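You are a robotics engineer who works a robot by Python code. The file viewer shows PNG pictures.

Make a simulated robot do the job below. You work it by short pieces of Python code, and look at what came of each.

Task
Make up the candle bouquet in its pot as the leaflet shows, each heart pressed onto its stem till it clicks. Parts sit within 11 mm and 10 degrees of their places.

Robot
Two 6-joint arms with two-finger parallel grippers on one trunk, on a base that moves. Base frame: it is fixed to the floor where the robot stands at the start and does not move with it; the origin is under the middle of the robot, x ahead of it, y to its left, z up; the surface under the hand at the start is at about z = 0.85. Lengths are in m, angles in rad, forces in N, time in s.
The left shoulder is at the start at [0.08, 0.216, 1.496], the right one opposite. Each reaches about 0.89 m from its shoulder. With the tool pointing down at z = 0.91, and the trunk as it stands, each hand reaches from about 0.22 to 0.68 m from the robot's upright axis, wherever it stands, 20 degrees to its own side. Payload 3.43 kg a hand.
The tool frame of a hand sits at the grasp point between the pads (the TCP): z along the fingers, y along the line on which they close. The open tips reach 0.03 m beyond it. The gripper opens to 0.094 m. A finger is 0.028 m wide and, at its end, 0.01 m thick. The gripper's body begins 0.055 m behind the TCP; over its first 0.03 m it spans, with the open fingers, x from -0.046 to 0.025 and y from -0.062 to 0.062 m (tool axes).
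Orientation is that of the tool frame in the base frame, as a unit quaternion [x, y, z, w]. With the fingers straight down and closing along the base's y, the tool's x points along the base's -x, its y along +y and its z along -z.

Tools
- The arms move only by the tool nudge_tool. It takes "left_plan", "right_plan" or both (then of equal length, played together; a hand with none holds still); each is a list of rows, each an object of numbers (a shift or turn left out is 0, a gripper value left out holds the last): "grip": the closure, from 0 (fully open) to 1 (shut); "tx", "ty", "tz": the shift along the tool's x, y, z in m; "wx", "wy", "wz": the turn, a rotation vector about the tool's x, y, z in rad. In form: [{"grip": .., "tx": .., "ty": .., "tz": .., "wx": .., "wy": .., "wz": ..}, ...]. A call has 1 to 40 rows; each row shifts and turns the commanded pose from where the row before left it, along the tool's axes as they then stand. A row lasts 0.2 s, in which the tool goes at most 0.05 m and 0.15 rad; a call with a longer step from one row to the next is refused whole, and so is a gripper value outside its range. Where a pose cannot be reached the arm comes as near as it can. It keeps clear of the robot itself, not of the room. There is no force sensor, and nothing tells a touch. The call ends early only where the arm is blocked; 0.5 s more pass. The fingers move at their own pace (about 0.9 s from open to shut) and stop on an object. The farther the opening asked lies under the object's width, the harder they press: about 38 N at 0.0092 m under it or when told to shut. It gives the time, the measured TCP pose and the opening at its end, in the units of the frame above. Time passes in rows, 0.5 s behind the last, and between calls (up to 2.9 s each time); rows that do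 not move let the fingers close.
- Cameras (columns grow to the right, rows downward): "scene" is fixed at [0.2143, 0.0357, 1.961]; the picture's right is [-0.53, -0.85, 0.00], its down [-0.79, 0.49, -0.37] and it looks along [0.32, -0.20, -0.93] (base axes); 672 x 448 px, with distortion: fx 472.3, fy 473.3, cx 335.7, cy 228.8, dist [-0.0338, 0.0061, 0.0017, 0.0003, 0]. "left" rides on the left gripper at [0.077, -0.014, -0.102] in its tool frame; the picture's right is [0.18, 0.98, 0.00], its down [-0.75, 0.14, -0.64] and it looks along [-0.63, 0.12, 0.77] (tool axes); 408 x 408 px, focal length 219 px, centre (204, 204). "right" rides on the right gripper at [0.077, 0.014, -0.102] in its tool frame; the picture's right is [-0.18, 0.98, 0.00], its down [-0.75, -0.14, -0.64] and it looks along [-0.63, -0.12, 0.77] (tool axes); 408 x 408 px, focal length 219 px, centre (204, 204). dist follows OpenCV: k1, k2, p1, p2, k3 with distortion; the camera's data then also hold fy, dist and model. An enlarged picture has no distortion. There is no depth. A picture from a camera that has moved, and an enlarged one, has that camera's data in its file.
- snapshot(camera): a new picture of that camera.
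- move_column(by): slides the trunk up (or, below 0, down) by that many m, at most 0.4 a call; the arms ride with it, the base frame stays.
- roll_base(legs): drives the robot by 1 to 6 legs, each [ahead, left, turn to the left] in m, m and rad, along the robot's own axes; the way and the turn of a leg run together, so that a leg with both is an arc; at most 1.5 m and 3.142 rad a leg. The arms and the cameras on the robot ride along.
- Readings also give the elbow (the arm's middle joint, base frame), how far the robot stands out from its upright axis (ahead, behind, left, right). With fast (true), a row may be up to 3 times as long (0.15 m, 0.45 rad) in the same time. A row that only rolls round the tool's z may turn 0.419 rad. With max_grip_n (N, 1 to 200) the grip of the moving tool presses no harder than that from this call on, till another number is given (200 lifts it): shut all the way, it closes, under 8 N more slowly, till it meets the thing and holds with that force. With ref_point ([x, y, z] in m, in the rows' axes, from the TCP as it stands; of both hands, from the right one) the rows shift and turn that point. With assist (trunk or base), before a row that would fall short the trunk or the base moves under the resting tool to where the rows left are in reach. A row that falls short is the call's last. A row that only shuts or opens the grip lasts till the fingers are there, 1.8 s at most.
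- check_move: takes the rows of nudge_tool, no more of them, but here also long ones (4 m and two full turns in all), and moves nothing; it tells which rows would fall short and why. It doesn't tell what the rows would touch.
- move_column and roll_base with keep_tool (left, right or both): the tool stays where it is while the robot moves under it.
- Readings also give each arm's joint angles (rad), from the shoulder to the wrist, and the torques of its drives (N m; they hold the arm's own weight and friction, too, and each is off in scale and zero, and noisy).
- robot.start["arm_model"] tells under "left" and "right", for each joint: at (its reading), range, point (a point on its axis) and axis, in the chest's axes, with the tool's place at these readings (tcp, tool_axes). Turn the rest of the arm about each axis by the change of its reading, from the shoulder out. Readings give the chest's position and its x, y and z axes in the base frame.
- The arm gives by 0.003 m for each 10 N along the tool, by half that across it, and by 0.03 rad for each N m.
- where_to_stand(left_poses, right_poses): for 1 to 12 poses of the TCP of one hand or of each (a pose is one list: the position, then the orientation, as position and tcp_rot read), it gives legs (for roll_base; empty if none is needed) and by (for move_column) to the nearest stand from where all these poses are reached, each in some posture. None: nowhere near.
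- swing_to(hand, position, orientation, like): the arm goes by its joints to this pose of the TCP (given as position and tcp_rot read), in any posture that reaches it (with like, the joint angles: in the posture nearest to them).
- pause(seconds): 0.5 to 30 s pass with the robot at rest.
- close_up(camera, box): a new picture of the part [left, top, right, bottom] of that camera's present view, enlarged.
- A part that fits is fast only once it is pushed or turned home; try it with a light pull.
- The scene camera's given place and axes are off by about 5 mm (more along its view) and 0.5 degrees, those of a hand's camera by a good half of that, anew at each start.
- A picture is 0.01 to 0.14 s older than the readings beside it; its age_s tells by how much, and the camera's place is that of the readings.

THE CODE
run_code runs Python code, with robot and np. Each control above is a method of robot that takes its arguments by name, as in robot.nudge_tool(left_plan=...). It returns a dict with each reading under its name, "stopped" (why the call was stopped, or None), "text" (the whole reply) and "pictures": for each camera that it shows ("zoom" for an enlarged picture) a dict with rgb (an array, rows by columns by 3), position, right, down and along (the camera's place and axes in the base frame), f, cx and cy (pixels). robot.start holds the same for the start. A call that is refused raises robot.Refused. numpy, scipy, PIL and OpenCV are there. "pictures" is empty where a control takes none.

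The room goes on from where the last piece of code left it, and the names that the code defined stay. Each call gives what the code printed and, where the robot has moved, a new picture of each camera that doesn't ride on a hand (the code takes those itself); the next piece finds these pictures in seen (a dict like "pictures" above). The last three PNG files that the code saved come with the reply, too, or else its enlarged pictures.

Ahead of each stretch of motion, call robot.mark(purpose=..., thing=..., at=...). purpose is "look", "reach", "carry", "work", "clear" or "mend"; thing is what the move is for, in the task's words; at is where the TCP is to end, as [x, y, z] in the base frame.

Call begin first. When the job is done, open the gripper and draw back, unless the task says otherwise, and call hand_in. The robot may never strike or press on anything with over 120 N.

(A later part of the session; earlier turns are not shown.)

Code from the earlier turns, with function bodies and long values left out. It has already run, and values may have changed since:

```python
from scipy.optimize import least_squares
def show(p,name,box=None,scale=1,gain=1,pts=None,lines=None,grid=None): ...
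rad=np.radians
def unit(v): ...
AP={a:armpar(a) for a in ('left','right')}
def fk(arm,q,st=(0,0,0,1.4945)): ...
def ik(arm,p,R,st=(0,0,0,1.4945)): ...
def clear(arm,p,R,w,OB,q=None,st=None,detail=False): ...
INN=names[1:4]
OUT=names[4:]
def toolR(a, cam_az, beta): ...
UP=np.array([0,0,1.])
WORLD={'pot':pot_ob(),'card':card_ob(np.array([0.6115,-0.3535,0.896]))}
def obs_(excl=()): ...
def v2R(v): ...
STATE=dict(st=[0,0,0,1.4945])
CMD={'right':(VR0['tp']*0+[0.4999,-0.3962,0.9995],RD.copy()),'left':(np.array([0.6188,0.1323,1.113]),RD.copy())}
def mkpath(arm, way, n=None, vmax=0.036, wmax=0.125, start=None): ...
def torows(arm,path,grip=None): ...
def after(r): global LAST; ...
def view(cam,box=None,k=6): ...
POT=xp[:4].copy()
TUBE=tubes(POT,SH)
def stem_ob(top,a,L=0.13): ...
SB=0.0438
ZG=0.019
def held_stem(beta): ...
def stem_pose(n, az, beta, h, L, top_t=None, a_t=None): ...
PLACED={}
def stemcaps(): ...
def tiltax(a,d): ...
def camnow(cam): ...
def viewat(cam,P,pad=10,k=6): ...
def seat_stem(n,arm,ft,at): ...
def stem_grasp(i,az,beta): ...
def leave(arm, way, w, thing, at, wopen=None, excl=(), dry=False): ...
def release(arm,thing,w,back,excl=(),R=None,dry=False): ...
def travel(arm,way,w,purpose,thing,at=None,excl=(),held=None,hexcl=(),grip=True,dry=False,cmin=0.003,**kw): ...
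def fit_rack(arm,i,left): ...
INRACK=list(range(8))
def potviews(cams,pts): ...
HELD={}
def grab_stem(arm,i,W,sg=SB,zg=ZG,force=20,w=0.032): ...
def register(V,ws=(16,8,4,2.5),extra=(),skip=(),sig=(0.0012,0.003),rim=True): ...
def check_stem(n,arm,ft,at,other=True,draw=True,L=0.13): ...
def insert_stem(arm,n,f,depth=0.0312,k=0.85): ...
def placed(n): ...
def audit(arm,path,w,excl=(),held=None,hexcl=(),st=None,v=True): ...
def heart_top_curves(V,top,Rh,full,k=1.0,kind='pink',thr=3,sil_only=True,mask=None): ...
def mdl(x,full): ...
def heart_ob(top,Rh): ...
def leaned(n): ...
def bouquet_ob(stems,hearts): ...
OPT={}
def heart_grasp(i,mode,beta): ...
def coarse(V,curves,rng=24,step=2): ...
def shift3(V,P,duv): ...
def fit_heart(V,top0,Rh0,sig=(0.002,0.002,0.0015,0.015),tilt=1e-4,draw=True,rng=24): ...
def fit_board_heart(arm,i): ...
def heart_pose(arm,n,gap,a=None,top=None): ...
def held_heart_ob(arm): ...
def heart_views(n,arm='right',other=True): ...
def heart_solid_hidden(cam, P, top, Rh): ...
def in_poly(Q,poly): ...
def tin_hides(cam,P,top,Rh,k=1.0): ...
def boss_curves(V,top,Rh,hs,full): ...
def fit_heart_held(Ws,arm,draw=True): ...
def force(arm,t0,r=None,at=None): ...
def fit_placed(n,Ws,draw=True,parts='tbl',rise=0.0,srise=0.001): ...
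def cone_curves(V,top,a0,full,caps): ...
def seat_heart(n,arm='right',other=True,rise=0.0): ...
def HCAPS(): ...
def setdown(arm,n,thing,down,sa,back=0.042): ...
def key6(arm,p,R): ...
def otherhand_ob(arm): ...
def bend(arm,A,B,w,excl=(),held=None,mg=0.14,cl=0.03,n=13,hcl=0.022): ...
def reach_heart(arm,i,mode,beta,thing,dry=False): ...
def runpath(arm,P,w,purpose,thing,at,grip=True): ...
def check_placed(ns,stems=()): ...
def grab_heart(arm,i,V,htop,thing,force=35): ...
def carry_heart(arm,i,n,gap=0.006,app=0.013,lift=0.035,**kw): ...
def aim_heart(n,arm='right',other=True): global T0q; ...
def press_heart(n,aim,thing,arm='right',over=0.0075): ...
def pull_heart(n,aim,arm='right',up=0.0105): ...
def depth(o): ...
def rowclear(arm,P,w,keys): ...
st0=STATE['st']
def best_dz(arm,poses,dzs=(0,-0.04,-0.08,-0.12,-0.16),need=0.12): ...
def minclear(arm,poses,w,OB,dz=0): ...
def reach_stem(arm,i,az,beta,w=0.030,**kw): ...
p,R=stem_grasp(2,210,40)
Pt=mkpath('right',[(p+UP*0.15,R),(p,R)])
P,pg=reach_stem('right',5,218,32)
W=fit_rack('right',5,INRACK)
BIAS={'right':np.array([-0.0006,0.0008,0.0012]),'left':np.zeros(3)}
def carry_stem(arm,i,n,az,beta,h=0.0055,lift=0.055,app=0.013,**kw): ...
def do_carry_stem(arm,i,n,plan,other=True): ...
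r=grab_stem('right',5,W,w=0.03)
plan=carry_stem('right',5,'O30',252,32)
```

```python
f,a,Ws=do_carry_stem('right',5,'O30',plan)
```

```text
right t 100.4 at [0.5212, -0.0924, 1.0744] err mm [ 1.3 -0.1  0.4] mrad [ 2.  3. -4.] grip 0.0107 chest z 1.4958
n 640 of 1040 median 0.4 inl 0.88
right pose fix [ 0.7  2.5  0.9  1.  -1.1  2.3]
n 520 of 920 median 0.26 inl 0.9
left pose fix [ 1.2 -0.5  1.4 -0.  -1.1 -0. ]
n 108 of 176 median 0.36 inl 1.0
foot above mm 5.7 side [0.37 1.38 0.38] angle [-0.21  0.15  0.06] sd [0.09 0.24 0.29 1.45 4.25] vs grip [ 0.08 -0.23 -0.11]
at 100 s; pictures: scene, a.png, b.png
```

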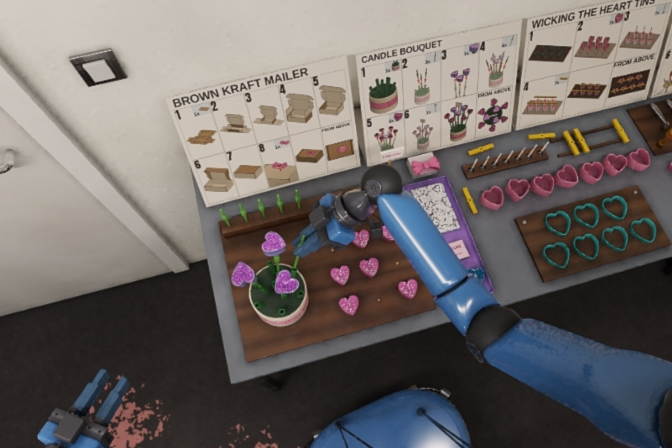

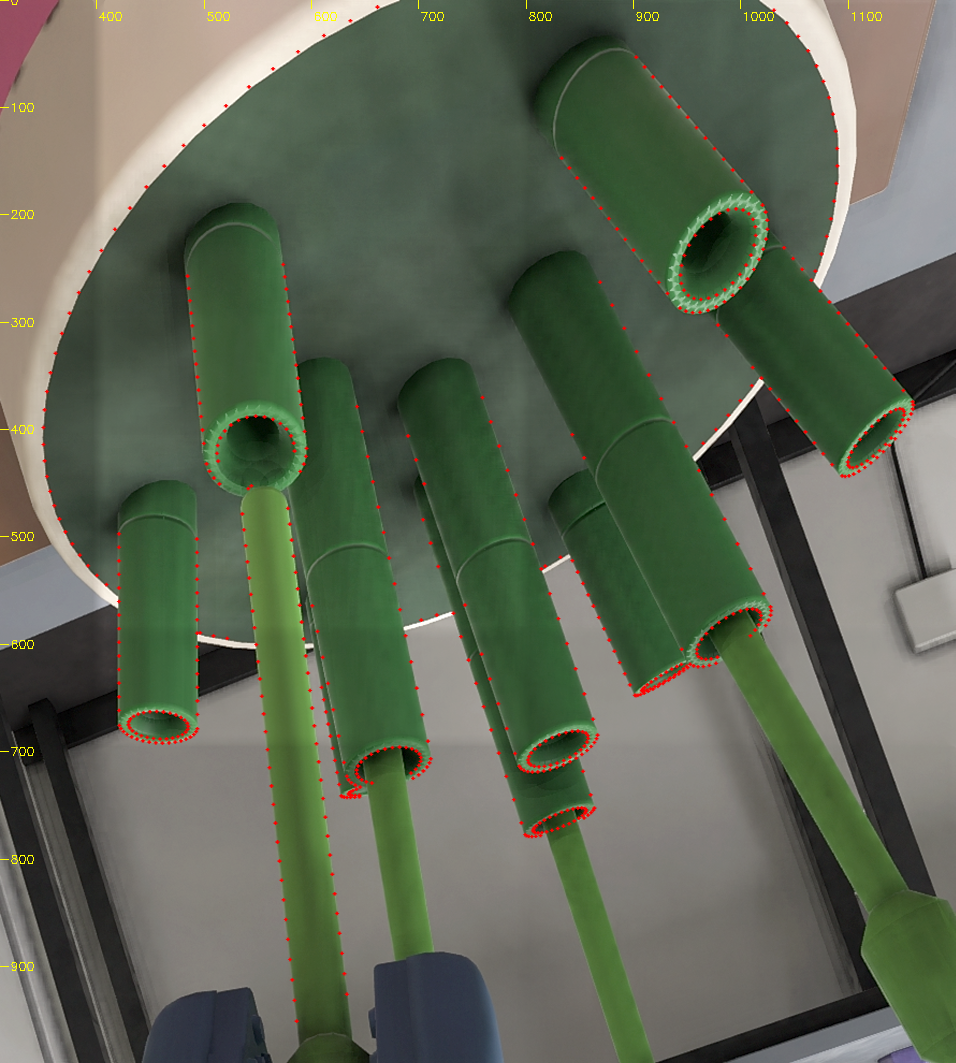

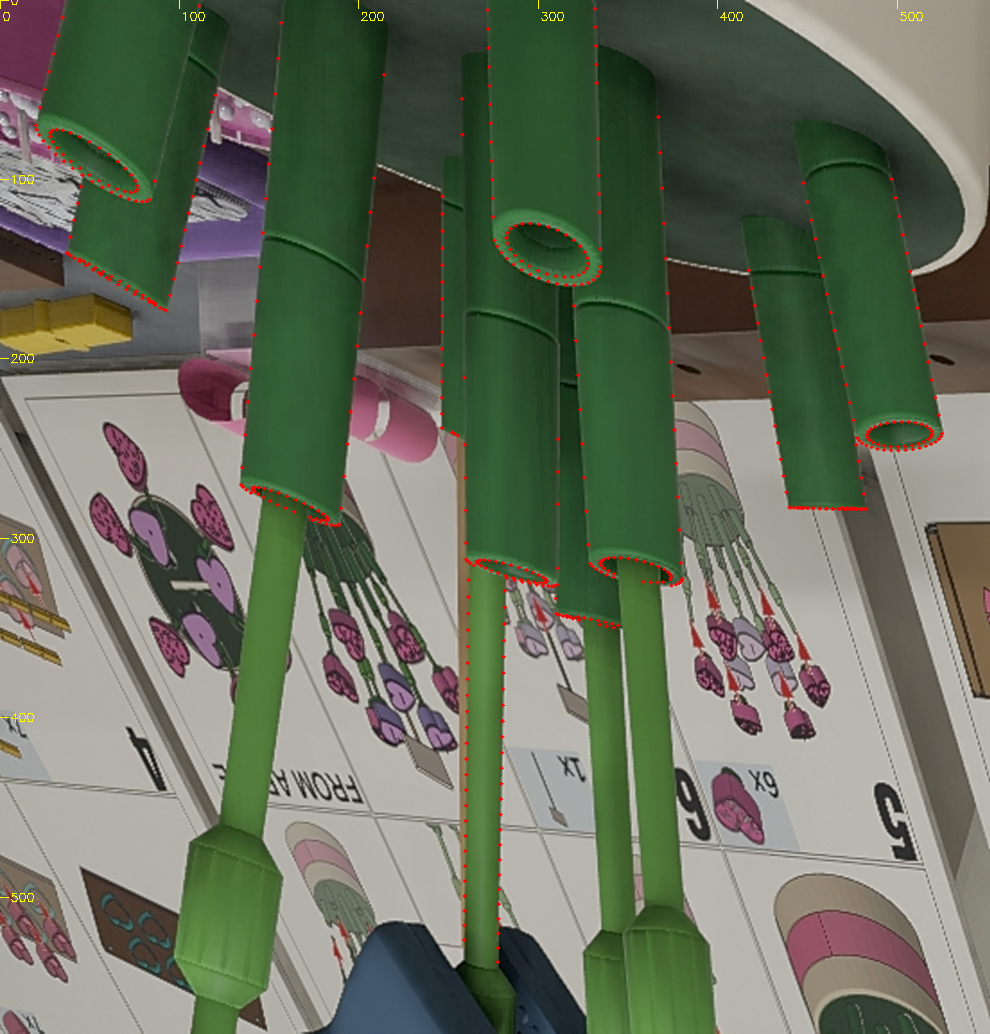

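```python
def seat_stem(n,arm,ft,at):
    T,aT=TUBE[n]; V=view(arm,[100,20,300,200]); ex=[(T,T+aT*0.1,0.0045)]+HCAPS()
    W=register(V,extra=ex); foot=W['tp']+W['tR']@ft; d=foot-T; side=d-aT*(d@aT)
    print('>> depth by hand pose',round(-1000*d@aT,1),'side',(side*1000).round(1)); show(W,'c.png',gain=1.3,scale=0.7); return -d@aT,np.linalg.norm(side)
def finish_stem(arm,n,f,Ws,w=0.03,back=0.048):
    insert_stem(arm,n,f,depth=0.0308)
    d,s_=seat_stem(n,arm,Ws[0]['tR'].T@(f-Ws[0]['tp']),HELD[arm][1]); assert 0.028<d<0.0315 and s_<0.002
    placed(n); release(arm,'stem',w,-CMD[arm][1][:,2]*back); WORLD['s'+n]=stem_ob(*PLACED[n])
finish_stem('right','O30',f,Ws)
P,pg=reach_stem('right',4,212,35)
```

```text
right t 101.7 at [0.5168, -0.083, 1.0404] err mm [-0.1  0.1  1.6] mrad [ 2.  3. -4.] grip 0.0107 chest z 1.4959
torque change [-0.55 -0.9  -0.68 -0.57 -0.2  -0.15  0.01]
n 567 of 1040 median 0.48 inl 0.81
right pose fix [ 0.   0.5  1.1  2.1 -0.6  1.3]
>> depth by hand pose 29.6 side [-0.1 -0.   0. ]
right: 4 rows, margin 0.40 at 3 (end 0.40), clear 8 mm sO30 at 0, joint step 0.05
right t 103.5 at [0.512, -0.1175, 1.0717] err mm [0.6 0.2 0.1] mrad [ 2.  3. -4.] grip 0.0298 chest z 1.4958
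bend cost 0.34 [-0.05 -0.06 -0.   -0.01  0.02  0.02 -0.01 -0.01  0.01 -0.   -0.   -0.  ]
right: 9 rows, margin 0.40 at 0 (end 0.75), clear 14 mm rs4 at 8, joint step 0.13
at 104 s; pictures: scene, c.png
```

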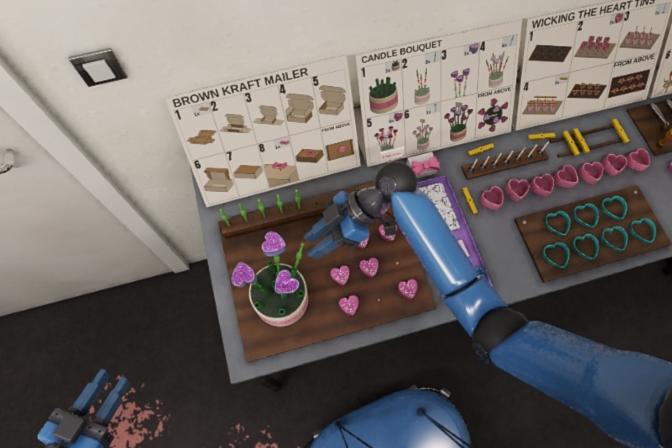

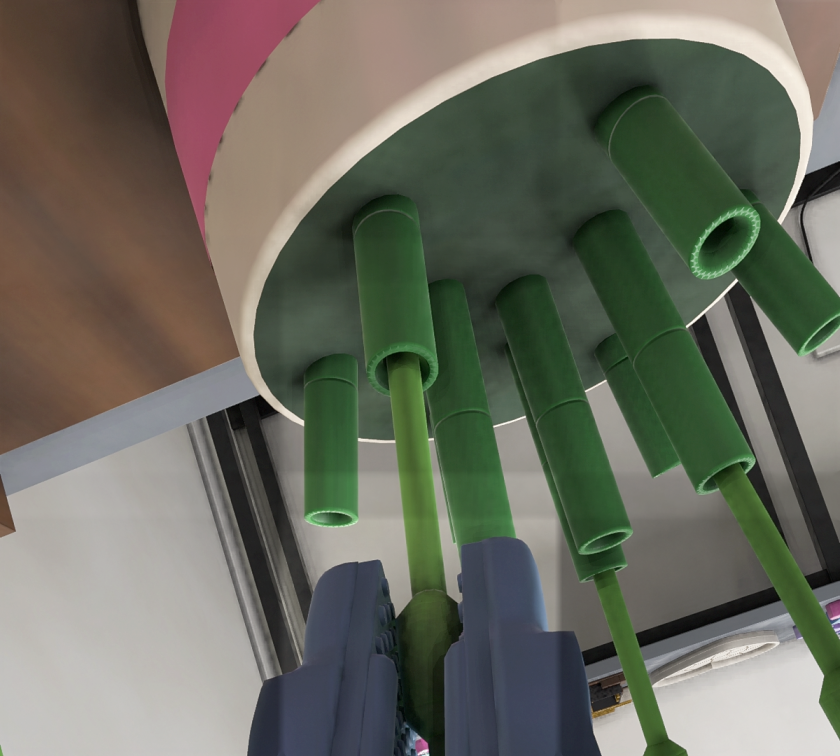

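```python
runpath('right',P,0.03,'reach','stem',pg)
W=fit_rack('right',4,INRACK)
r=grab_stem('right',4,W,w=0.03); assert 0.009<r['right_grip_width']<0.0125
plan=carry_stem('right',4,'O210',150,35); print(np.array([np.r_[p,ik('right',p,R,STATE['st'])[0]] for p,R in plan[0]]).round(2))
OH=otherhand_ob('right'); print([int(1000*clear('right',p,R,0.012,OH,ik('right',p,R,STATE['st'])[0],STATE['st'])) for p,R in plan[0]])
```

```text
right t 105.8 at [0.6406, -0.1671, 0.9998] err mm [ 0.  -0.1  0.4] mrad [ 4.  3. -0.] grip 0.0298 chest z 1.4958
n 321 of 756 median 0.28 inl 0.99
pose fix [ 0.2  0.1  0.4 -2.1  0.2  0.8]
right: 4 rows, margin 0.33 at 3 (end 0.33), clear 11 mm rs3 at 3, joint step 0.15
right t 108.4 at [0.662, -0.1537, 0.9608] err mm [-0.5  0.5 -0.6] mrad [ 3.  5. -0.] grip 0.011 chest z 1.4958
bend cost 7.12 [ 0.05 -0.07  0.11  0.14  0.04  0.15  0.03  0.25  0.15  0.5   0.3   0.22]
right: 20 rows, margin 0.37 at 17 (end 0.39), clear 12 mm hI180 at 16.5, joint step 0.16
 held: 33 33 34 36 36 34 33 27 23 23 25 33 46 58 68 64 59 57 60 65 57 52 49 48 49 48 49 46 45 41 39 33 30 25 16 9pot 2pot 0pot -4pot
[[ 0.66 -0.15  0.97 -0.24  0.7   0.    0.65  0.35 -0.82 -0.63]
 [ 0.66 -0.15  0.99 -0.24  0.67  0.    0.76  0.33 -0.9  -0.59]
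 [ 0.66 -0.15  1.01 -0.24  0.65  0.    0.86  0.31 -0.98 -0.56]
 [ 0.66 -0.15  1.03 -0.25  0.63  0.    0.97  0.28 -1.07 -0.5 ]
 [ 0.66 -0.13  1.06 -0.29  0.63  0.    1.09  0.21 -1.17 -0.37]
 [ 0.65 -0.11  1.09 -0.35  0.63  0.    1.17  0.15 -1.26 -0.25]
 [ 0.64 -0.08  1.11 -0.4   0.64  0.    1.22  0.1  -1.33 -0.13]
 [ 0.63 -0.05  1.12 -0.47  0.66  0.    1.24  0.04 -1.38 -0.02]
 [ 0.62 -0.02  1.14 -0.53  0.69  0.    1.24 -0.01 -1.43  0.09]
 [ 0.61  0.01  1.15 -0.6   0.72  0.    1.23 -0.07 -1.47  0.21]
 [ 0.59  0.04  1.15 -0.67  0.75  0.    1.2  -0.13 -1.5   0.33]
 [ 0.58  0.07  1.16 -0.75  0.78  0.    1.15 -0.21 -1.52  0.46]
 [ 0.56  0.1   1.16 -0.83  0.81  0.    1.09 -0.3  -1.55  0.62]
 [ 0.54  0.12  1.15 -0.9   0.83  0.    1.02 -0.41 -1.56  0.78]
 [ 0.52  0.13  1.14 -0.96  0.82  0.    0.97 -0.52 -1.58  0.92]
 [ 0.5   0.12  1.12 -1.    0.8   0.    0.93 -0.62 -1.6   1.05]
 [ 0.49  0.11  1.11 -1.03  0.77  0.    0.91 -0.72 -1.62  1.16]
 [ 0.48  0.1   1.09 -1.05  0.74  0.    0.89 -0.8  -1.64  1.26]
 [ 0.47  0.09  1.08 -1.06  0.73  0.    0.86 -0.84 -1.63  1.32]
 [ 0.47  0.09  1.07 -1.06  0.72  0.    0.84 -0.84 -1.62  1.33]]
[284, 285, 285, 285, 283, 279, 275, 269, 261, 247, 228, 205, 171, 140, 120, 107, 93, 82, 78, 79]
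at 108 s; pictures: scene, a.png
```

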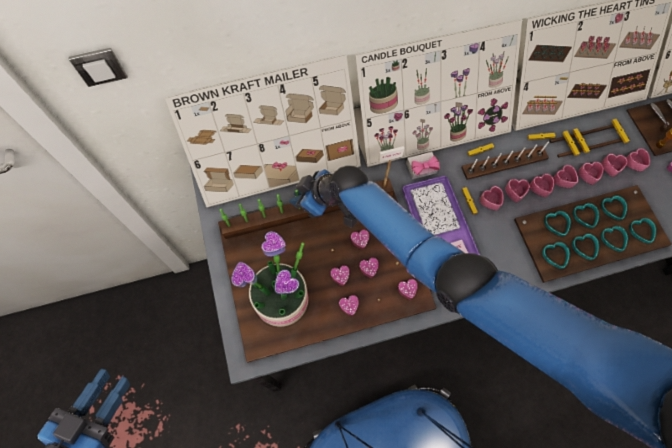

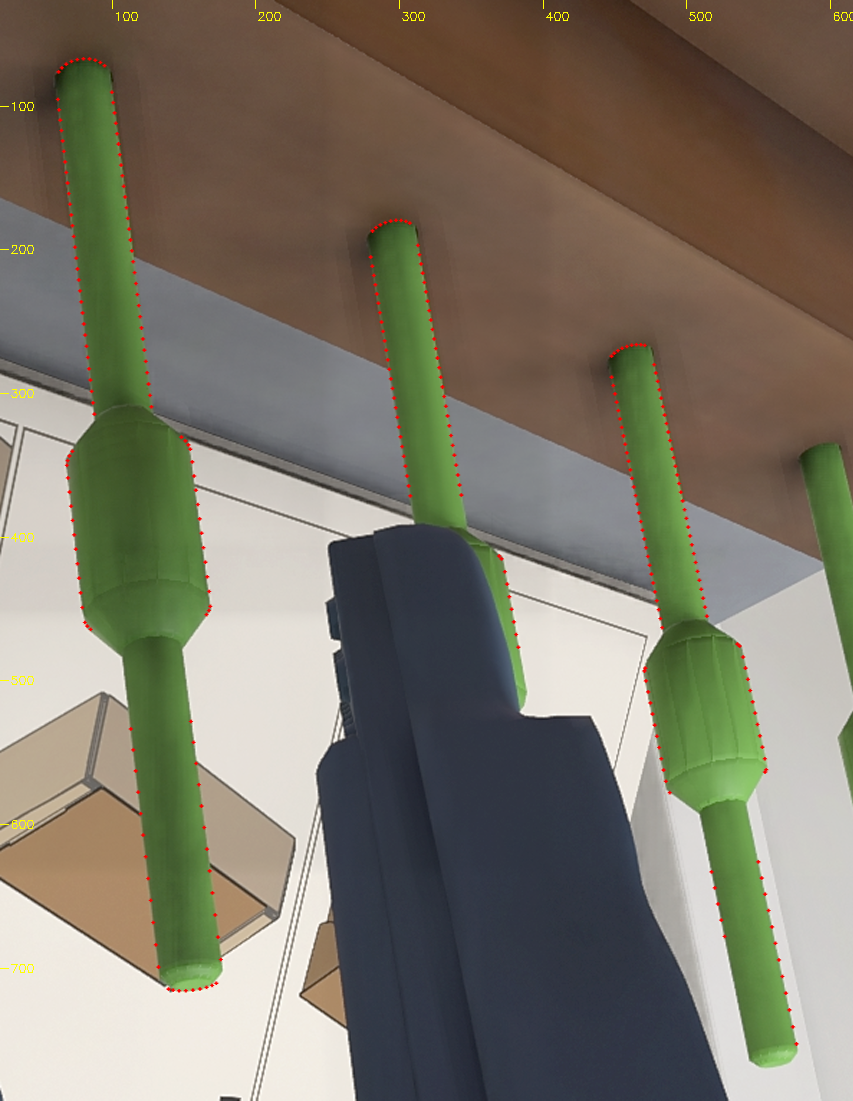

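```python
import inspect
def bend(arm,A,B,w,excl=(),held=None,mg=0.14,cl=0.03,n=15,hcl=0.022,init=None):
    a,b=key6(arm,*A),key6(arm,*B); OB=np.r_[obs_(excl),otherhand_ob(arm)]; st=STATE['st']
    mid=(a[:3]+b[:3])/2; OB=OB[np.linalg.norm(OB[:,:3]-mid,axis=1)<np.linalg.norm(a[:3]-b[:3])/2+0.4]
    _,ii=np.unique(np.round(OB[:,:3]/0.009).astype(int),axis=0,return_index=True); OB=OB[ii]; OB[:,3]+=0.002
    from scipy.spatial import cKDTree
    tree=cKDTree(OB[:,:3]); ts=np.linspace(0,1,n+2)[1:-1]; H=None if held is None else held[::3]
    def ev(k):
        p,R=k[:3],v2R(k[3:]); q,m=ik(arm,p,R,st); near=OB[np.linalg.norm(OB[:,:3]-(p-R[:,2]*0.09),axis=1)<0.28]
        c=clear(arm,p,R,w,near,q,st) if len(near) else 0.1
        h=0.1
        if H is not None: d,j=tree.query(H[:,:3]@R.T+p); h=(d-OB[j,3]-H[:,3]).min()
        return m,c,h
    e0,e1=np.array(ev(a)),np.array(ev(b)); want=np.array([mg,cl,hcl])
    lim=[np.minimum(want,np.minimum(e0+want*t*4,e1+want*(1-t)*4)) for t in ts]
    for l in lim: l[0]=min(mg,max(min(e0[0],e1[0]),0.08))
    def cur(x,t): return a+(b-a)*t+3*(1-t)**2*t*x[:6]+3*(1-t)*t*t*x[6:]
    sc=np.r_[[0.1]*3,[0.45]*3,[0.1]*3,[0.45]*3]
    def res(x):
        r=[np.maximum(l-np.array(ev(cur(x,t))),0)/[0.03,0.004,0.004] for t,l in zip(ts,lim)]
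        return np.r_[np.ravel(r),x/sc]
    best=None; out=unit((mid-POT[:3])*[1,1,0])*0.08
    for x0 in ([np.r_[init[0],0,0,0,init[1],0,0,0]] if init is not None else (np.zeros(12),np.r_[out,0,0,0,out,0,0,0],np.r_[0,0,0.07,0,0,0,0,0,0.07,0,0,0])):
        s=least_squares(res,x0+1e-3,x_scale=sc*0.3,max_nfev=16,diff_step=1e-3,ftol=0.01)
        if best is None or s.cost<best.cost: best=s
        if best.cost<0.8: break
    print('bend cost',round(best.cost,2),best.x.round(2))
    return [(k[:3],v2R(k[3:]),0.1) for k in (cur(best.x,t) for t in (0.1,0.23,0.37,0.5,0.63,0.77,0.9))]
plan=carry_stem('right',4,'O210',150,35,init=([-0.16,-0.14,0.02],[-0.25,0.0,0.02])); print(np.array([np.r_[p,ik('right',p,R,STATE['st'])[0]] for p,R in plan[0]]).round(2))
rowclear('right',plan[0],0.012,['hI300','hI60','hI180','sO30'])
print(robot.check_move(right_plan=torows('right',plan[0]))['text'])
```

```text
bend cost 5.29 [-0.18 -0.13  0.02  0.06 -0.06  0.06 -0.23 -0.02  0.01  0.05 -0.04  0.05]
right: 19 rows, margin 0.28 at 14 (end 0.39), clear 15 mm rs3 at 0, joint step 0.25
 held: 33 33 34 36 36 39 44 56 70 84 83 75 65 56 51 49 47 48 55 64 57 47 40 32 30 29 32 26 13 6pot 13 22 11pot 5pot 2pot 0pot -4pot
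[[ 0.66 -0.15  0.97 -0.24  0.7   0.    0.65  0.35 -0.82 -0.63]
 [ 0.66 -0.15  0.99 -0.24  0.67  0.    0.77  0.33 -0.9  -0.59]
 [ 0.66 -0.15  1.01 -0.24  0.65  0.    0.87  0.31 -0.98 -0.56]
 [ 0.65 -0.16  1.03 -0.25  0.58  0.    1.05  0.27 -1.08 -0.49]
 [ 0.61 -0.16  1.03 -0.26  0.45  0.    1.28  0.21 -1.16 -0.4 ]
 [ 0.58 -0.16  1.04 -0.29  0.35  0.    1.46  0.15 -1.23 -0.31]
 [ 0.54 -0.15  1.04 -0.33  0.25  0.    1.62  0.08 -1.28 -0.21]
 [ 0.51 -0.15  1.05 -0.39  0.17  0.    1.75 -0.01 -1.32 -0.09]
 [ 0.48 -0.13  1.05 -0.47  0.1   0.    1.85 -0.11 -1.37  0.04]
 [ 0.45 -0.12  1.06 -0.58  0.05  0.    1.92 -0.23 -1.42  0.2 ]
 [ 0.42 -0.09  1.06 -0.71  0.04  0.    1.95 -0.36 -1.49  0.38]
 [ 0.4  -0.06  1.07 -0.84  0.07  0.    1.92 -0.48 -1.57  0.56]
 [ 0.39 -0.03  1.07 -0.95  0.15  0.    1.83 -0.6  -1.65  0.72]
 [ 0.4   0.01  1.08 -1.02  0.26  0.    1.68 -0.68 -1.7   0.87]
 [ 0.41  0.04  1.08 -1.06  0.38  0.    1.49 -0.75 -1.72  1.  ]
 [ 0.43  0.07  1.08 -1.07  0.52  0.    1.26 -0.79 -1.71  1.12]
 [ 0.46  0.09  1.09 -1.07  0.65  0.    1.02 -0.82 -1.68  1.24]
 [ 0.47  0.09  1.08 -1.06  0.73  0.    0.86 -0.84 -1.63  1.32]
 [ 0.47  0.09  1.07 -1.06  0.72  0.    0.84 -0.84 -1.62  1.33]]
{'hI300': [140, 143, 147, 145, 125, 105, 85, 66, 45, 30, 30, 33, 36, 32, 29, 33, 49, 60, 59], 'hI60': [103, 99, 96, 88, 74, 64, 58, 60, 65, 78, 95, 101, 104, 101, 94, 87, 83, 84, 85], 'hI180': [180, 178, 176, 169, 155, 142, 131, 122, 116, 112, 108, 101, 92, 78, 59, 42, 27, 23, 27], 'sO30': [78, 75, 75, 67, 49, 34, 35, 37, 38, 49, 68, 86, 99, 110, 119, 127, 135, 138, 133]}
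right hand would fall short: row 14, 15, 16, 17, 18 (row 14: the arm would meet the robot's body; short by 0.015 m and 0.052 rad; no clear posture reaches the last pose from here; it does with the base 0.0 m ahead and 0.1 to the left; it does with the tool turned by [0.436, 0.227, 0.192] rad about the base axes; with assist the robot looks for a place from which the rows are in reach)
at 108 s; pictures: scene
```

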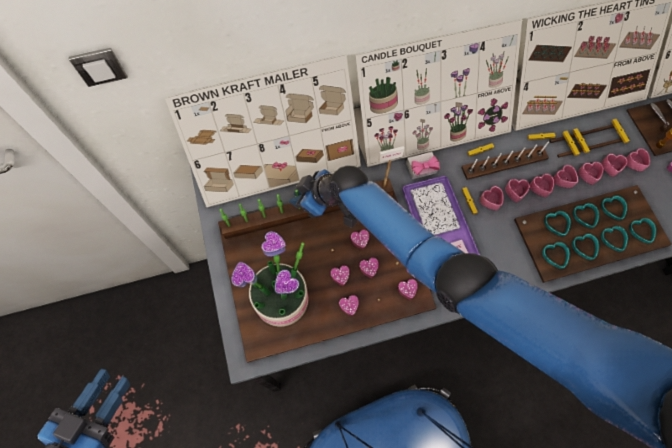

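```python
def feas(arm,path):
    t=robot.check_move(**{arm+'_plan':torows(arm,path)})['text']; return ('every row' in t),t
mid=stem_pose('O330',rad(235),rad(35),0.05,0.13)
def pose_q(arm,q): p,R,*_=fk(arm,np.array(q),STATE['st']); return p,R
res_={}
for q2 in (0.0,0.25,0.5,0.75,1.0):
    lo,hi=0.6,1.4; q4=min(1.9,2.0-q2)
    for it in range(5):
        m=(lo+hi)/2; ok,t=feas('right',[mid,pose_q('right',[-0.6,q2,0,q4,0,-1.5,0.3]),pose_q('right',[-m,q2,0,q4,0,-1.5,0.3])])
        if ok: lo=m
        else: hi=m; last=t
    print(q2,round(lo,2),round(hi,2),last[:110])
```

```text
0.0 1.02 1.05 right hand would fall short: row 3 (row 3: the arm would meet the robot's body; short by 0.003 m and 0.0 rad; 
0.25 0.97 1.0 right hand would fall short: row 3 (row 3: the arm would meet the robot's body; short by 0.004 m and 0.0 rad; 
0.5 0.97 1.0 right hand would fall short: row 3 (row 3: the arm would meet the robot's body; short by 0.005 m and 0.0 rad; 
0.75 0.97 1.0 right hand would fall short: row 3 (row 3: the arm would meet the robot's body; short by 0.01 m and 0.017 rad;
1.0 0.93 0.95 right hand would fall short: row 3 (row 3: the arm would meet the robot's body; short by 0.006 m and 0.017 rad
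at 108 s; pictures: scene
```

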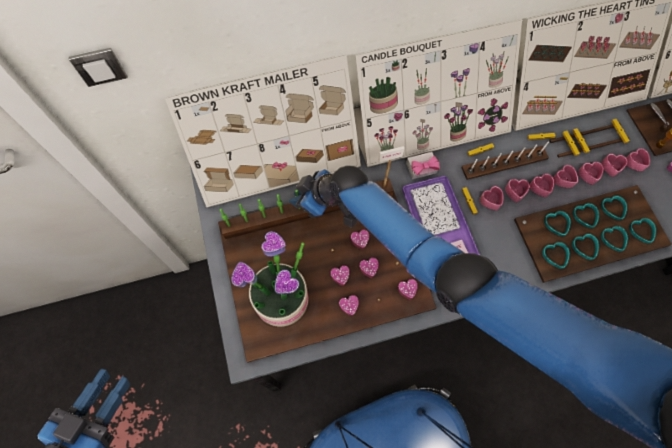

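```python
for a_ in AP: AP[a_]['rng'][0,0]=-0.97
st0=STATE['st']
for n in ('O270','O210','O330'):
    T,a=TUBE[n]; OB=np.r_[obs_(['leaf']),np.concatenate([stem_ob(*leaned(m)) for m in OUT if m!=n and m not in ('O90','O150')])]; OB=OB[np.linalg.norm(OB[:,:2]-POT[:2],axis=1)<0.3]
    for arm in ('right','left'):
      for b in ((35,40) if arm=='right' else (20,25,30)):
        row=[]
        for az in range(110,271,10):
            R=toolR(a,rad(az),rad(b)); p=T+a*(0.1-SB)-R[:,2]*ZG; ps=[(p,R),(p+a*0.025,R),(p+a*0.048,R),(p-R[:,2]*0.045,R)]
            m=min(ik(arm,p_,R_,st0)[1] for p_,R_ in ps)
            if m>0.0:
                c=minclear(arm,ps,0.026,OB)
                if c>0.003: row.append('%d:m%.2f c%d'%(az,m,c*1000))
        print(n,arm,b,' '.join(row))
for n in OUT:
    print(n,[(o['az'],o['b'],float(round(min(ik('right',p,o['R'],STATE['st'])[1] for p in o['P']),2)),round(o['cl']*1000)) for o in OPT['h'+n] if min(ik('right',p,o['R'],STATE['st'])[1] for p in o['P'])>0.02])
```

```text
O270 right 35 210:m0.06 c14 220:m0.13 c8
O270 right 40 210:m0.06 c15 220:m0.14 c13 230:m0.21 c5
O270 left 20 110:m0.32 c11 120:m0.29 c16 130:m0.27 c20 140:m0.26 c23 150:m0.25 c24 160:m0.25 c22 170:m0.25 c17 180:m0.26 c13 190:m0.28 c10 200:m0.30 c7
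O270 left 25 110:m0.33 c18 120:m0.30 c22 130:m0.28 c24 140:m0.26 c27 150:m0.25 c26 160:m0.25 c23 170:m0.25 c20 180:m0.27 c16 190:m0.28 c14 200:m0.31 c13 210:m0.34 c4
O270 left 30 110:m0.34 c18 120:m0.31 c21 130:m0.29 c24 140:m0.27 c27 150:m0.26 c26 160:m0.25 c23 170:m0.26 c20 180:m0.27 c16 190:m0.30 c14 200:m0.32 c14 210:m0.35 c10
O210 right 35 
O210 right 40 
O210 left 20 110:m0.15 c14 120:m0.20 c16 130:m0.24 c16 140:m0.28 c15 150:m0.31 c14 160:m0.33 c10 170:m0.33 c6 180:m0.33 c4
O210 left 25 110:m0.19 c20 120:m0.25 c23 130:m0.31 c24 140:m0.36 c22 150:m0.41 c20 160:m0.42 c17 170:m0.39 c14 180:m0.37 c9 190:m0.37 c7
O210 left 30 110:m0.22 c20 120:m0.30 c23 130:m0.38 c25 140:m0.45 c22 150:m0.45 c20 160:m0.40 c17 170:m0.37 c14 180:m0.35 c11 190:m0.34 c9 200:m0.35 c6
O330 right 35 160:m0.09 c5 170:m0.13 c5 180:m0.19 c7 190:m0.26 c10 200:m0.35 c12 210:m0.42 c14 220:m0.49 c17 230:m0.55 c20 240:m0.61 c22 250:m0.63 c24 260:m0.52 c22 270:m0.42 c20
O330 right 40 150:m0.01 c3 160:m0.04 c5 170:m0.08 c6 180:m0.15 c8 190:m0.23 c10 200:m0.34 c12 210:m0.43 c14 220:m0.50 c17 230:m0.57 c19 240:m0.63 c22 250:m0.67 c24 260:m0.55 c21 270:m0.44 c19
O330 left 20 200:m0.18 c4 210:m0.14 c7 220:m0.09 c11 230:m0.04 c14
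O330 left 25 180:m0.28 c5 190:m0.25 c6 200:m0.22 c9 210:m0.18 c14 220:m0.12 c17 230:m0.06 c21 240:m0.00 c23
O330 left 30 170:m0.30 c5 180:m0.25 c6 190:m0.21 c9 200:m0.18 c11 210:m0.17 c14 220:m0.15 c17 230:m0.08 c20 240:m0.01 c23
O90 [(90, -35, 0.37, 4), (90, -30, 0.35, 7), (90, -25, 0.34, 10), (90, -20, 0.35, 12), (90, -15, 0.12, 15), (-90, 15, 0.12, 15), (-90, 20, 0.35, 12), (-90, 25, 0.34, 10), (-90, 30, 0.35, 7), (-90, 35, 0.37, 4)]
O30 [(-90, -35, 0.16, 21), (-90, -30, 0.14, 22), (-90, -25, 0.13, 23), (-90, -20, 0.11, 25), (-90, -15, 0.09, 26), (-90, -10, 0.07, 27), (90, 0, 0.04, 27), (-90, 0, 0.04, 27), (90, 10, 0.07, 27), (90, 15, 0.09, 26), (90, 20, 0.11, 25), (90, 25, 0.13, 23), (90, 30, 0.14, 22), (90, 35, 0.16, 21)]
O330 [(-90, -35, 0.35, 16), (-90, -30, 0.3, 17), (-90, -25, 0.27, 17), (-90, -20, 0.24, 18), (-90, -15, 0.21, 19), (-90, -10, 0.2, 20), (90, 0, 0.1, 21), (-90, 0, 0.1, 21), (90, 10, 0.28, 20), (90, 15, 0.38, 19), (90, 20, 0.47, 18), (90, 25, 0.46, 17), (90, 30, 0.45, 17), (90, 35, 0.45, 16)]
O270 [(90, 0, 0.05, 27), (-90, 0, 0.05, 27)]
O210 [(90, -35, 0.21, 4), (90, -30, 0.18, 7), (90, -25, 0.17, 10), (90, -20, 0.16, 12), (90, -15, 0.14, 15), (90, -10, 0.11, 17), (90, 0, 0.06, 21), (-90, 0, 0.06, 21), (-90, 10, 0.11, 17), (-90, 15, 0.14, 15), (-90, 20, 0.16, 12), (-90, 25, 0.17, 10), (-90, 30, 0.18, 7), (-90, 35, 0.21, 4)]
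O150 [(90, -35, 0.1, 10), (90, -30, 0.1, 13), (90, -25, 0.09, 16), (-90, 25, 0.29, 16), (-90, 30, 0.3, 13), (-90, 35, 0.31, 10)]
at 108 s; pictures: none, as the robot has not moved
```

```python
n='O270'; T,a=TUBE[n]; OB=obs_(['leaf'])
for az in (205,210,215,220,225,230):
    R=toolR(a,rad(az),rad(35)); p=T+a*(0.1-SB)-R[:,2]*ZG; ps=[(p,R),(p+a*0.025,R),(p+a*0.048,R),(p-R[:,2]*0.045,R)]
    print(az,round(min(ik('right',p_,R_,st0)[1] for p_,R_ in ps),2),[int(1000*minclear('right',[x_],0.026,OB)) for x_ in ps])
plan=carry_stem('right',4,'O270',213,35,init=([-0.1,-0.1,0.02],[-0.12,-0.06,0.02])); print(np.array([np.r_[p,ik('right',p,R,STATE['st'])[0]] for p,R in plan[0]]).round(2))
rowclear('right',plan[0],0.012,['hI300','hI60','hI180','sO30'])
pl,Rl=plan[0][-1]; print(feas('right',plan[0]+[(pl-a*0.04,Rl),(pl-a*0.04-Rl[:,2]*0.05,Rl)]))
```

```text
205 0.02 [15, 17, 15, 33]
210 0.06 [16, 18, 14, 30]
215 0.1 [12, 17, 13, 27]
220 0.13 [8, 15, 13, 24]
225 0.16 [3, 14, 12, 21]
230 0.19 [0, 13, 12, 19]
bend cost 1.93 [-0.06 -0.08 -0.    0.01  0.03  0.01 -0.16 -0.03 -0.04 -0.01  0.   -0.  ]
right: 16 rows, margin 0.09 at 14 (end 0.10), clear 15 mm rs3 at 0, joint step 0.23
 held: 33 33 34 36 36 39 43 54 66 79 82 68 55 44 39 38 41 44 38 32 28 23 23 21 25 20 9pot 4pot 2pot 0pot -4pot
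[[ 0.66 -0.15  0.97 -0.24  0.7   0.    0.65  0.35 -0.82 -0.63]
 [ 0.66 -0.15  0.99 -0.24  0.67  0.    0.77  0.33 -0.9  -0.59]
 [ 0.66 -0.15  1.01 -0.24  0.65  0.    0.87  0.31 -0.98 -0.56]
 [ 0.65 -0.16  1.03 -0.24  0.58  0.    1.05  0.29 -1.08 -0.53]
 [ 0.61 -0.16  1.03 -0.25  0.45  0.    1.27  0.27 -1.15 -0.5 ]
 [ 0.58 -0.15  1.03 -0.26  0.34  0.    1.44  0.25 -1.19 -0.48]
 [ 0.54 -0.15  1.03 -0.29  0.23  0.    1.59  0.23 -1.2  -0.45]
 [ 0.51 -0.13  1.04 -0.34  0.14  0.    1.72  0.19 -1.21 -0.41]
 [ 0.48 -0.12  1.04 -0.4   0.05  0.    1.82  0.15 -1.19 -0.36]
 [ 0.45 -0.1   1.04 -0.48 -0.02  0.    1.9   0.08 -1.17 -0.28]
 [ 0.42 -0.08  1.04 -0.58 -0.07  0.    1.96 -0.01 -1.15 -0.19]
 [ 0.4  -0.05  1.05 -0.7  -0.09  0.    1.99 -0.11 -1.15 -0.08]
 [ 0.39 -0.02  1.06 -0.81 -0.06  0.    1.99 -0.21 -1.16  0.02]
 [ 0.4   0.01  1.08 -0.86 -0.    0.    1.96 -0.27 -1.18  0.06]
 [ 0.41  0.02  1.08 -0.88  0.03  0.    1.92 -0.29 -1.18  0.07]
 [ 0.41  0.02  1.07 -0.87  0.03  0.    1.9  -0.29 -1.15  0.07]]
{'hI300': [140, 143, 147, 146, 127, 105, 83, 63, 50, 41, 43, 47, 33, 21, 18, 20], 'hI60': [103, 99, 96, 88, 76, 66, 62, 63, 74, 90, 97, 100, 100, 94, 90, 90], 'hI180': [180, 178, 176, 169, 155, 142, 131, 125, 123, 121, 123, 113, 93, 70, 57, 60], 'sO30': [78, 75, 75, 68, 50, 32, 34, 30, 28, 41, 59, 82, 104, 115, 116, 112]}
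(True, 'every row is in reach')
at 108 s; pictures: scene
```

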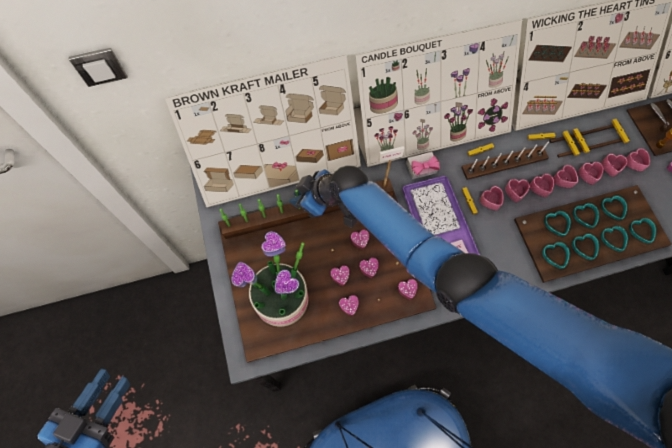

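```python
f,a,Ws=do_carry_stem('right',4,'O270',plan)
```

```text
right t 111.9 at [0.4068, 0.0185, 1.0764] err mm [-2.  -0.6  2.5] mrad [ 6. -2. -1.] grip 0.011 chest z 1.4958
n 511 of 1040 median 0.47 inl 0.87
right pose fix [ 0.6  0.1  0.1 -0.6  1.8 -0.2]
n 495 of 920 median 0.29 inl 0.89
left pose fix [ 1.6 -1.1  0.3  0.8 -0.6 -1.5]
n 135 of 176 median 0.22 inl 0.99
foot above mm 8.4 side [1.53 0.37 0.42] angle [-0.11  0.75 -0.09] sd [0.09 0.06 0.09 1.41 1.68] vs grip [0.87 0.16 0.74]
at 112 s; pictures: scene, a.png, b.png
```

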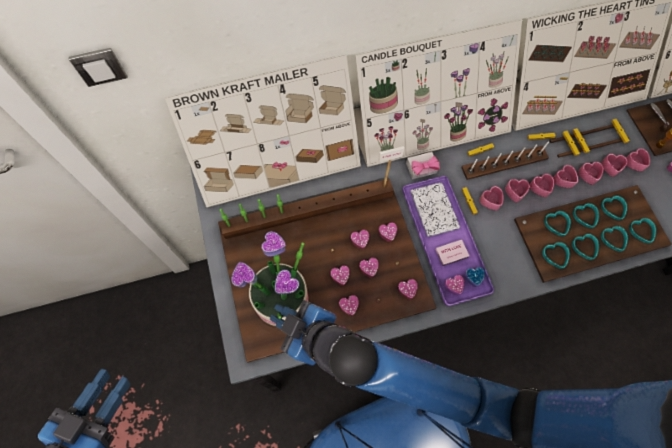

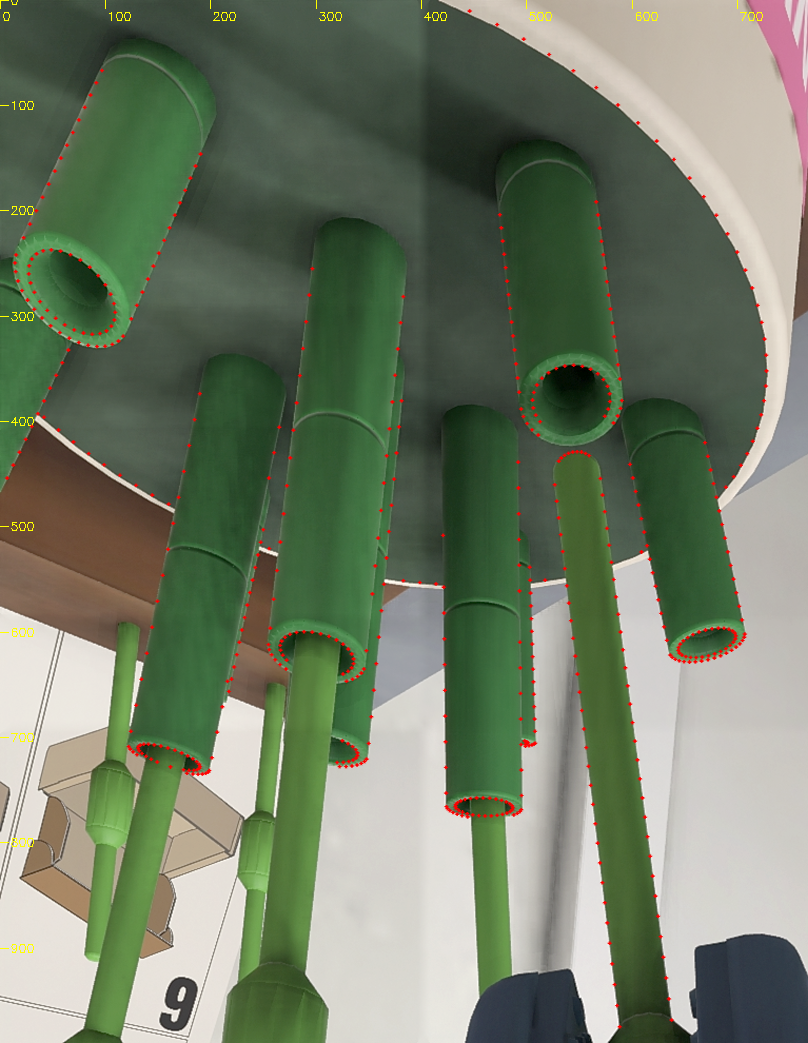

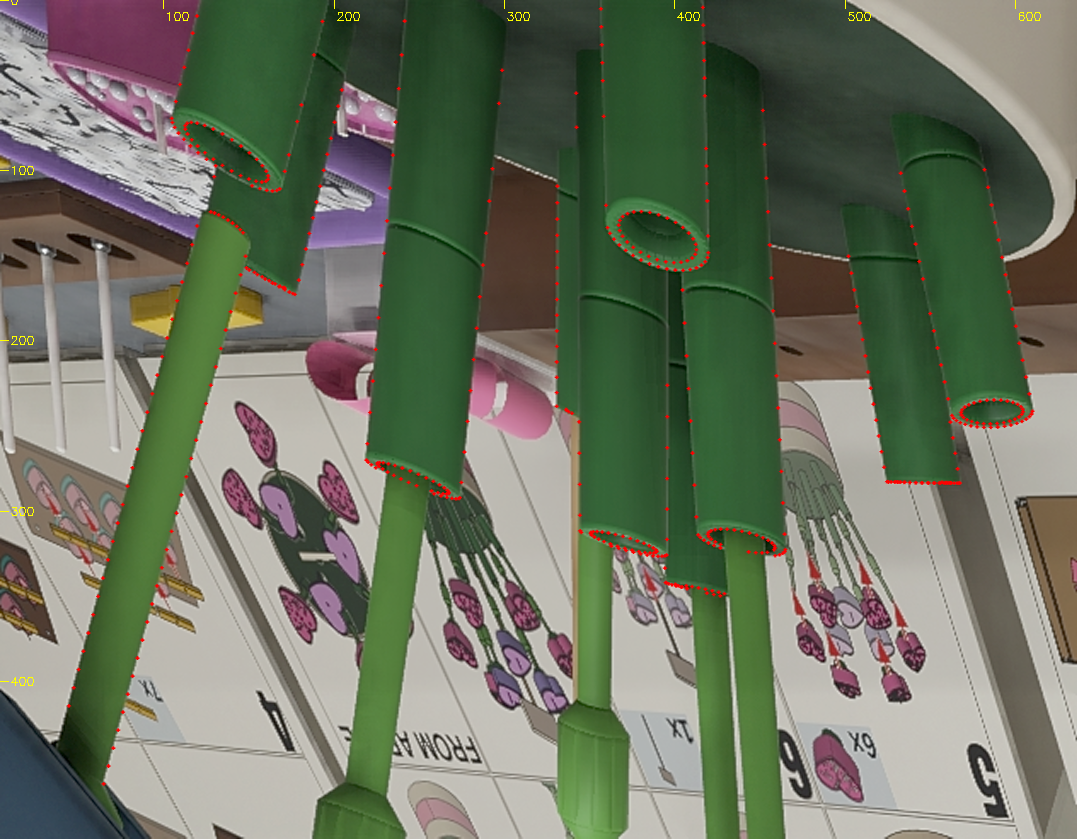

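```python
finish_stem('right','O270',f,Ws,w=0.026)
st0=STATE['st']
import itertools
def pick_opts(arm,i,gone,present,betas,dzs=(0,-0.03,-0.06,-0.09),azs=range(90,200,10)):
    OB=np.concatenate([obs_(['rs%d'%j for j in gone+[i]])]+[stem_ob(*leaned(m)) for m in present]); OB=OB[np.linalg.norm(OB[:,:2]-[0.58,0.0],axis=1)<0.33]; out=[]
    for b in betas:
        for dz in dzs:
            L=[]
            for az in azs:
                p,R=stem_grasp(i,az,b); ps=[(p,R),(p+UP*0.03,R),(p+UP*0.06,R),(p-R[:,2]*0.05,R)]
                m=min(ik(arm,p_,R_,(*st0[:3],st0[3]+dz))[1] for p_,R_ in ps)
                if m>0.1: L.append((round(minclear(arm,ps,0.026,OB,dz)*1000),az,round(float(m),2)))
            if L and max(L)[0]>=8: out.append('b%d dz%.2f az%d m%.2f c%d'%(b,dz,max(L)[1],max(L)[2],max(L)[0])); break
    return out
print('0 first',pick_opts('left',0,[3],['O330'],(25,30,35,40)))
for pres in (['O90'],['O150'],['O210']): print('1 after',pres,pick_opts('left',1,[3,0],['O330']+pres,(20,25,30,35,40)))
for pres in (['O90','O150'],['O90','O210'],['O150','O210']): print('2 after',pres,pick_opts('left',2,[3,0,1],['O330']+pres,(15,20,25,30,35,40)))
print('2 first',pick_opts('left',2,[3],['O330'],(15,20,25,30,35,40)))
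print('right 3',pick_opts('right',3,[],[],(35,40,45),azs=range(190,240,5)))
print('right 2',pick_opts('right',2,[3],['O330'],(35,40,45),azs=range(190,240,5)))
```

```text
right t 113.5 at [0.4166, 0.0154, 1.0395] err mm [-1.9 -0.3  3.4] mrad [ 6. -7. -3.] grip 0.011 chest z 1.4955
torque change [-1.3  -1.11  0.54 -2.8   0.24 -0.46  0.14]
n 451 of 1040 median 0.57 inl 0.8
right pose fix [-0.5  0.4  2.2 -0.6  0.9  0.7]
>> depth by hand pose 29.1 side [0.5 0.4 0.1]
right: 4 rows, margin 0.09 at 3 (end 0.09), clear 7 mm sO270 at 0, joint step 0.07
right t 115.3 at [0.3852, 0.0022, 1.07] err mm [-0.3 -0.8  1.5] mrad [5. 5. 1.] grip 0.026 chest z 1.4959
0 first ['b25 dz0.00 az150 m0.24 c12', 'b30 dz0.00 az140 m0.26 c12', 'b35 dz-0.03 az130 m0.41 c10', 'b40 dz0.00 az130 m0.16 c10']
1 after ['O90'] ['b20 dz-0.03 az130 m0.12 c10', 'b25 dz0.00 az140 m0.19 c9', 'b30 dz0.00 az130 m0.15 c10', 'b35 dz-0.06 az110 m0.23 c13', 'b40 dz-0.06 az110 m0.24 c12']
1 after ['O150'] ['b20 dz-0.03 az130 m0.12 c10', 'b30 dz0.00 az130 m0.15 c10', 'b35 dz-0.06 az110 m0.23 c13', 'b40 dz-0.06 az110 m0.24 c12']
1 after ['O210'] ['b20 dz-0.03 az130 m0.12 c10', 'b25 dz0.00 az140 m0.19 c9', 'b30 dz0.00 az130 m0.15 c10', 'b35 dz-0.06 az110 m0.23 c13', 'b40 dz-0.06 az110 m0.24 c12']
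2 after ['O90', 'O150'] ['b15 dz-0.06 az130 m0.22 c15', 'b20 dz-0.03 az130 m0.18 c10', 'b25 dz-0.03 az120 m0.18 c9']
2 after ['O90', 'O210'] ['b15 dz-0.06 az130 m0.22 c15', 'b20 dz-0.03 az130 m0.18 c10', 'b25 dz-0.03 az120 m0.18 c9']
2 after ['O150', 'O210'] ['b15 dz-0.06 az130 m0.22 c15', 'b20 dz-0.03 az130 m0.18 c15', 'b25 dz-0.03 az120 m0.18 c9']
2 first []
right 3 ['b35 dz0.00 az195 m0.15 c10', 'b40 dz0.00 az210 m0.17 c10', 'b45 dz0.00 az215 m0.14 c11']
right 2 ['b35 dz-0.06 az220 m0.11 c13', 'b40 dz-0.03 az210 m0.12 c10', 'b45 dz-0.03 az215 m0.15 c11']
at 115 s; pictures: scene, c.png
```

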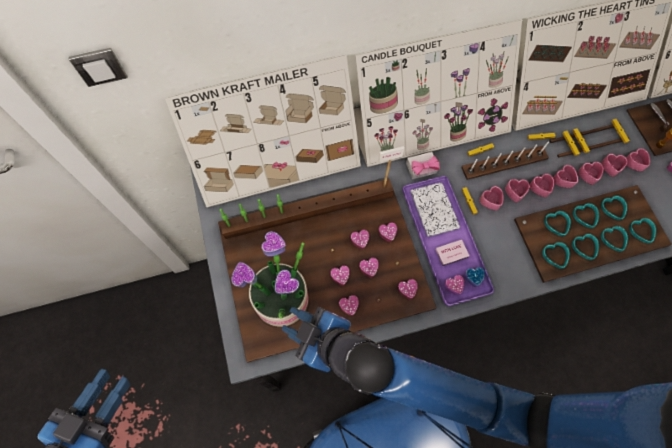

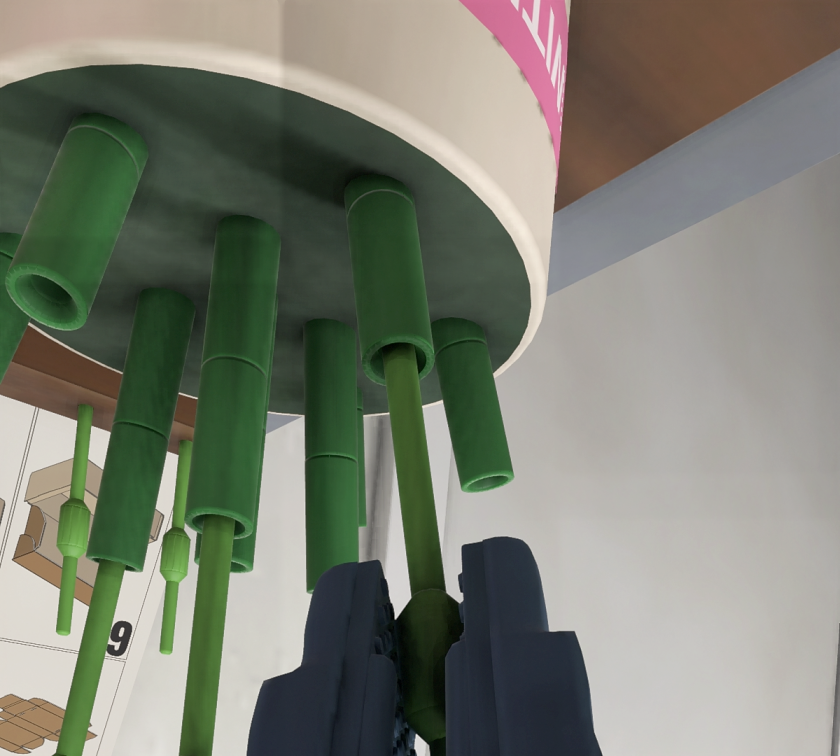

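```python
P,pg=reach_stem('right',3,206,42,w=0.028,init=([-0.05,-0.1,0.0],[-0.06,-0.08,0.0])); rowclear('right',P,0.028,['hI300','hI60','sO270','sO30','pot']); print(feas('right',P+[stem_grasp(3,206,42)]))
print(np.array([p for p,_ in P]))
```

```text
bend cost 1.28 [-0.07 -0.09 -0.01  0.01  0.04  0.03 -0.   -0.1   0.03  0.11  0.05 -0.02]
right: 13 rows, margin 0.11 at 0 (end 0.57), clear 10 mm sO270 at 0, joint step 0.18
{'hI300': [30, 34, 47, 49, 50, 60, 71, 86, 100, 108, 111, 107, 104], 'hI60': [100, 96, 91, 91, 92, 87, 77, 71, 65, 63, 59, 59, 60], 'sO270': [9, 17, 36, 64, 92, 115, 136, 151, 161, 168, 171, 172, 172], 'sO30': [109, 95, 75, 57, 47, 34, 28, 36, 31, 31, 31, 31, 33], 'pot': [68, 67, 64, 59, 59, 70, 70, 75, 86, 95, 86, 80, 79]}
(True, 'every row is in reach')
[[ 0.3871 -0.0045  1.0669]
 [ 0.3912 -0.0235  1.0627]
 [ 0.4019 -0.0523  1.0573]
 [ 0.4193 -0.0817  1.0526]
 [ 0.4422 -0.1072  1.0492]
 [ 0.4696 -0.1277  1.0463]
 [ 0.5006 -0.1424  1.0432]
 [ 0.5339 -0.1503  1.039 ]
 [ 0.5677 -0.1512  1.0329]
 [ 0.6003 -0.1445  1.0241]
 [ 0.6269 -0.1327  1.0128]
 [ 0.6405 -0.1258  1.0004]
 [ 0.6453 -0.1235  0.9945]]
at 115 s; pictures: scene
```

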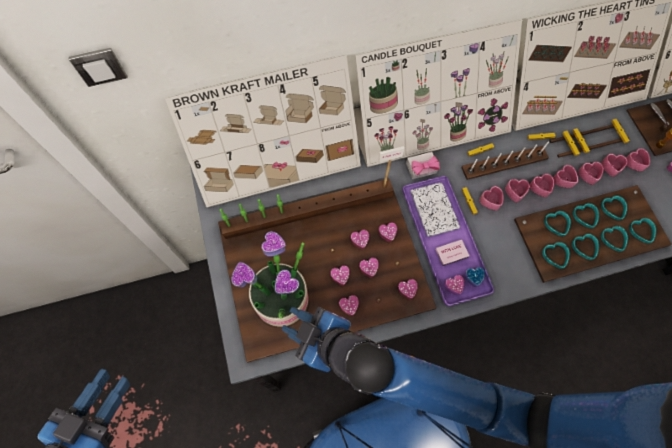

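```python
runpath('right',P,0.028,'reach','stem',pg)
W=fit_rack('right',3,INRACK)
r=grab_stem('right',3,W,w=0.028); assert 0.009<r['right_grip_width']<0.0125
plan=carry_stem('right',3,'O330',232,42,init=([-0.04,-0.1,0.02],[-0.03,-0.08,0.02])); rowclear('right',plan[0],0.012,['hI300','hI60','sO270','sO30','bh3','bh6']); print(feas('right',plan[0]))
```

```text
right t 118.5 at [0.6441, -0.1233, 0.9954] err mm [-1.2  0.2  0.9] mrad [ 3.  3. -3.] grip 0.028 chest z 1.4959
n 339 of 756 median 0.22 inl 0.99
pose fix [-0.1 -0.   0.3 -1.9 -1.3  2.1]
right: 4 rows, margin 0.24 at 3 (end 0.24), clear 10 mm rs2 at 3, joint step 0.18
right t 120.8 at [0.6737, -0.1113, 0.9608] err mm [0.7 0.3 1.3] mrad [4. 5. 0.] grip 0.0111 chest z 1.4959
bend cost 0.75 [-0.02 -0.06 -0.01 -0.01  0.01  0.01 -0.03 -0.1  -0.01 -0.02  0.01  0.01]
right: 14 rows, margin 0.33 at 0 (end 0.62), clear 16 mm rs2 at 0, joint step 0.21
 held: 33 33 34 36 36 40 43 55 68 82 94 82 72 63 56 50 46 42 44 40 36 23 12 6pot 2pot 0pot -4pot
{'hI300': [97, 98, 102, 110, 114, 109, 101, 96, 88, 79, 51, 28, 24, 29], 'hI60': [63, 64, 64, 59, 59, 61, 69, 84, 84, 75, 66, 59, 60, 62], 'sO270': [169, 171, 176, 182, 178, 171, 167, 163, 153, 126, 98, 76, 62, 60], 'sO30': [40, 41, 41, 42, 35, 31, 38, 40, 30, 32, 37, 54, 61, 58], 'bh3': [76, 92, 110, 123, 118, 123, 135, 128, 125, 132, 146, 162, 167, 161], 'bh6': [128, 138, 151, 159, 148, 141, 140, 144, 149, 149, 154, 152, 145, 138]}
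(True, 'every row is in reach')
at 121 s; pictures: scene, a.png
```

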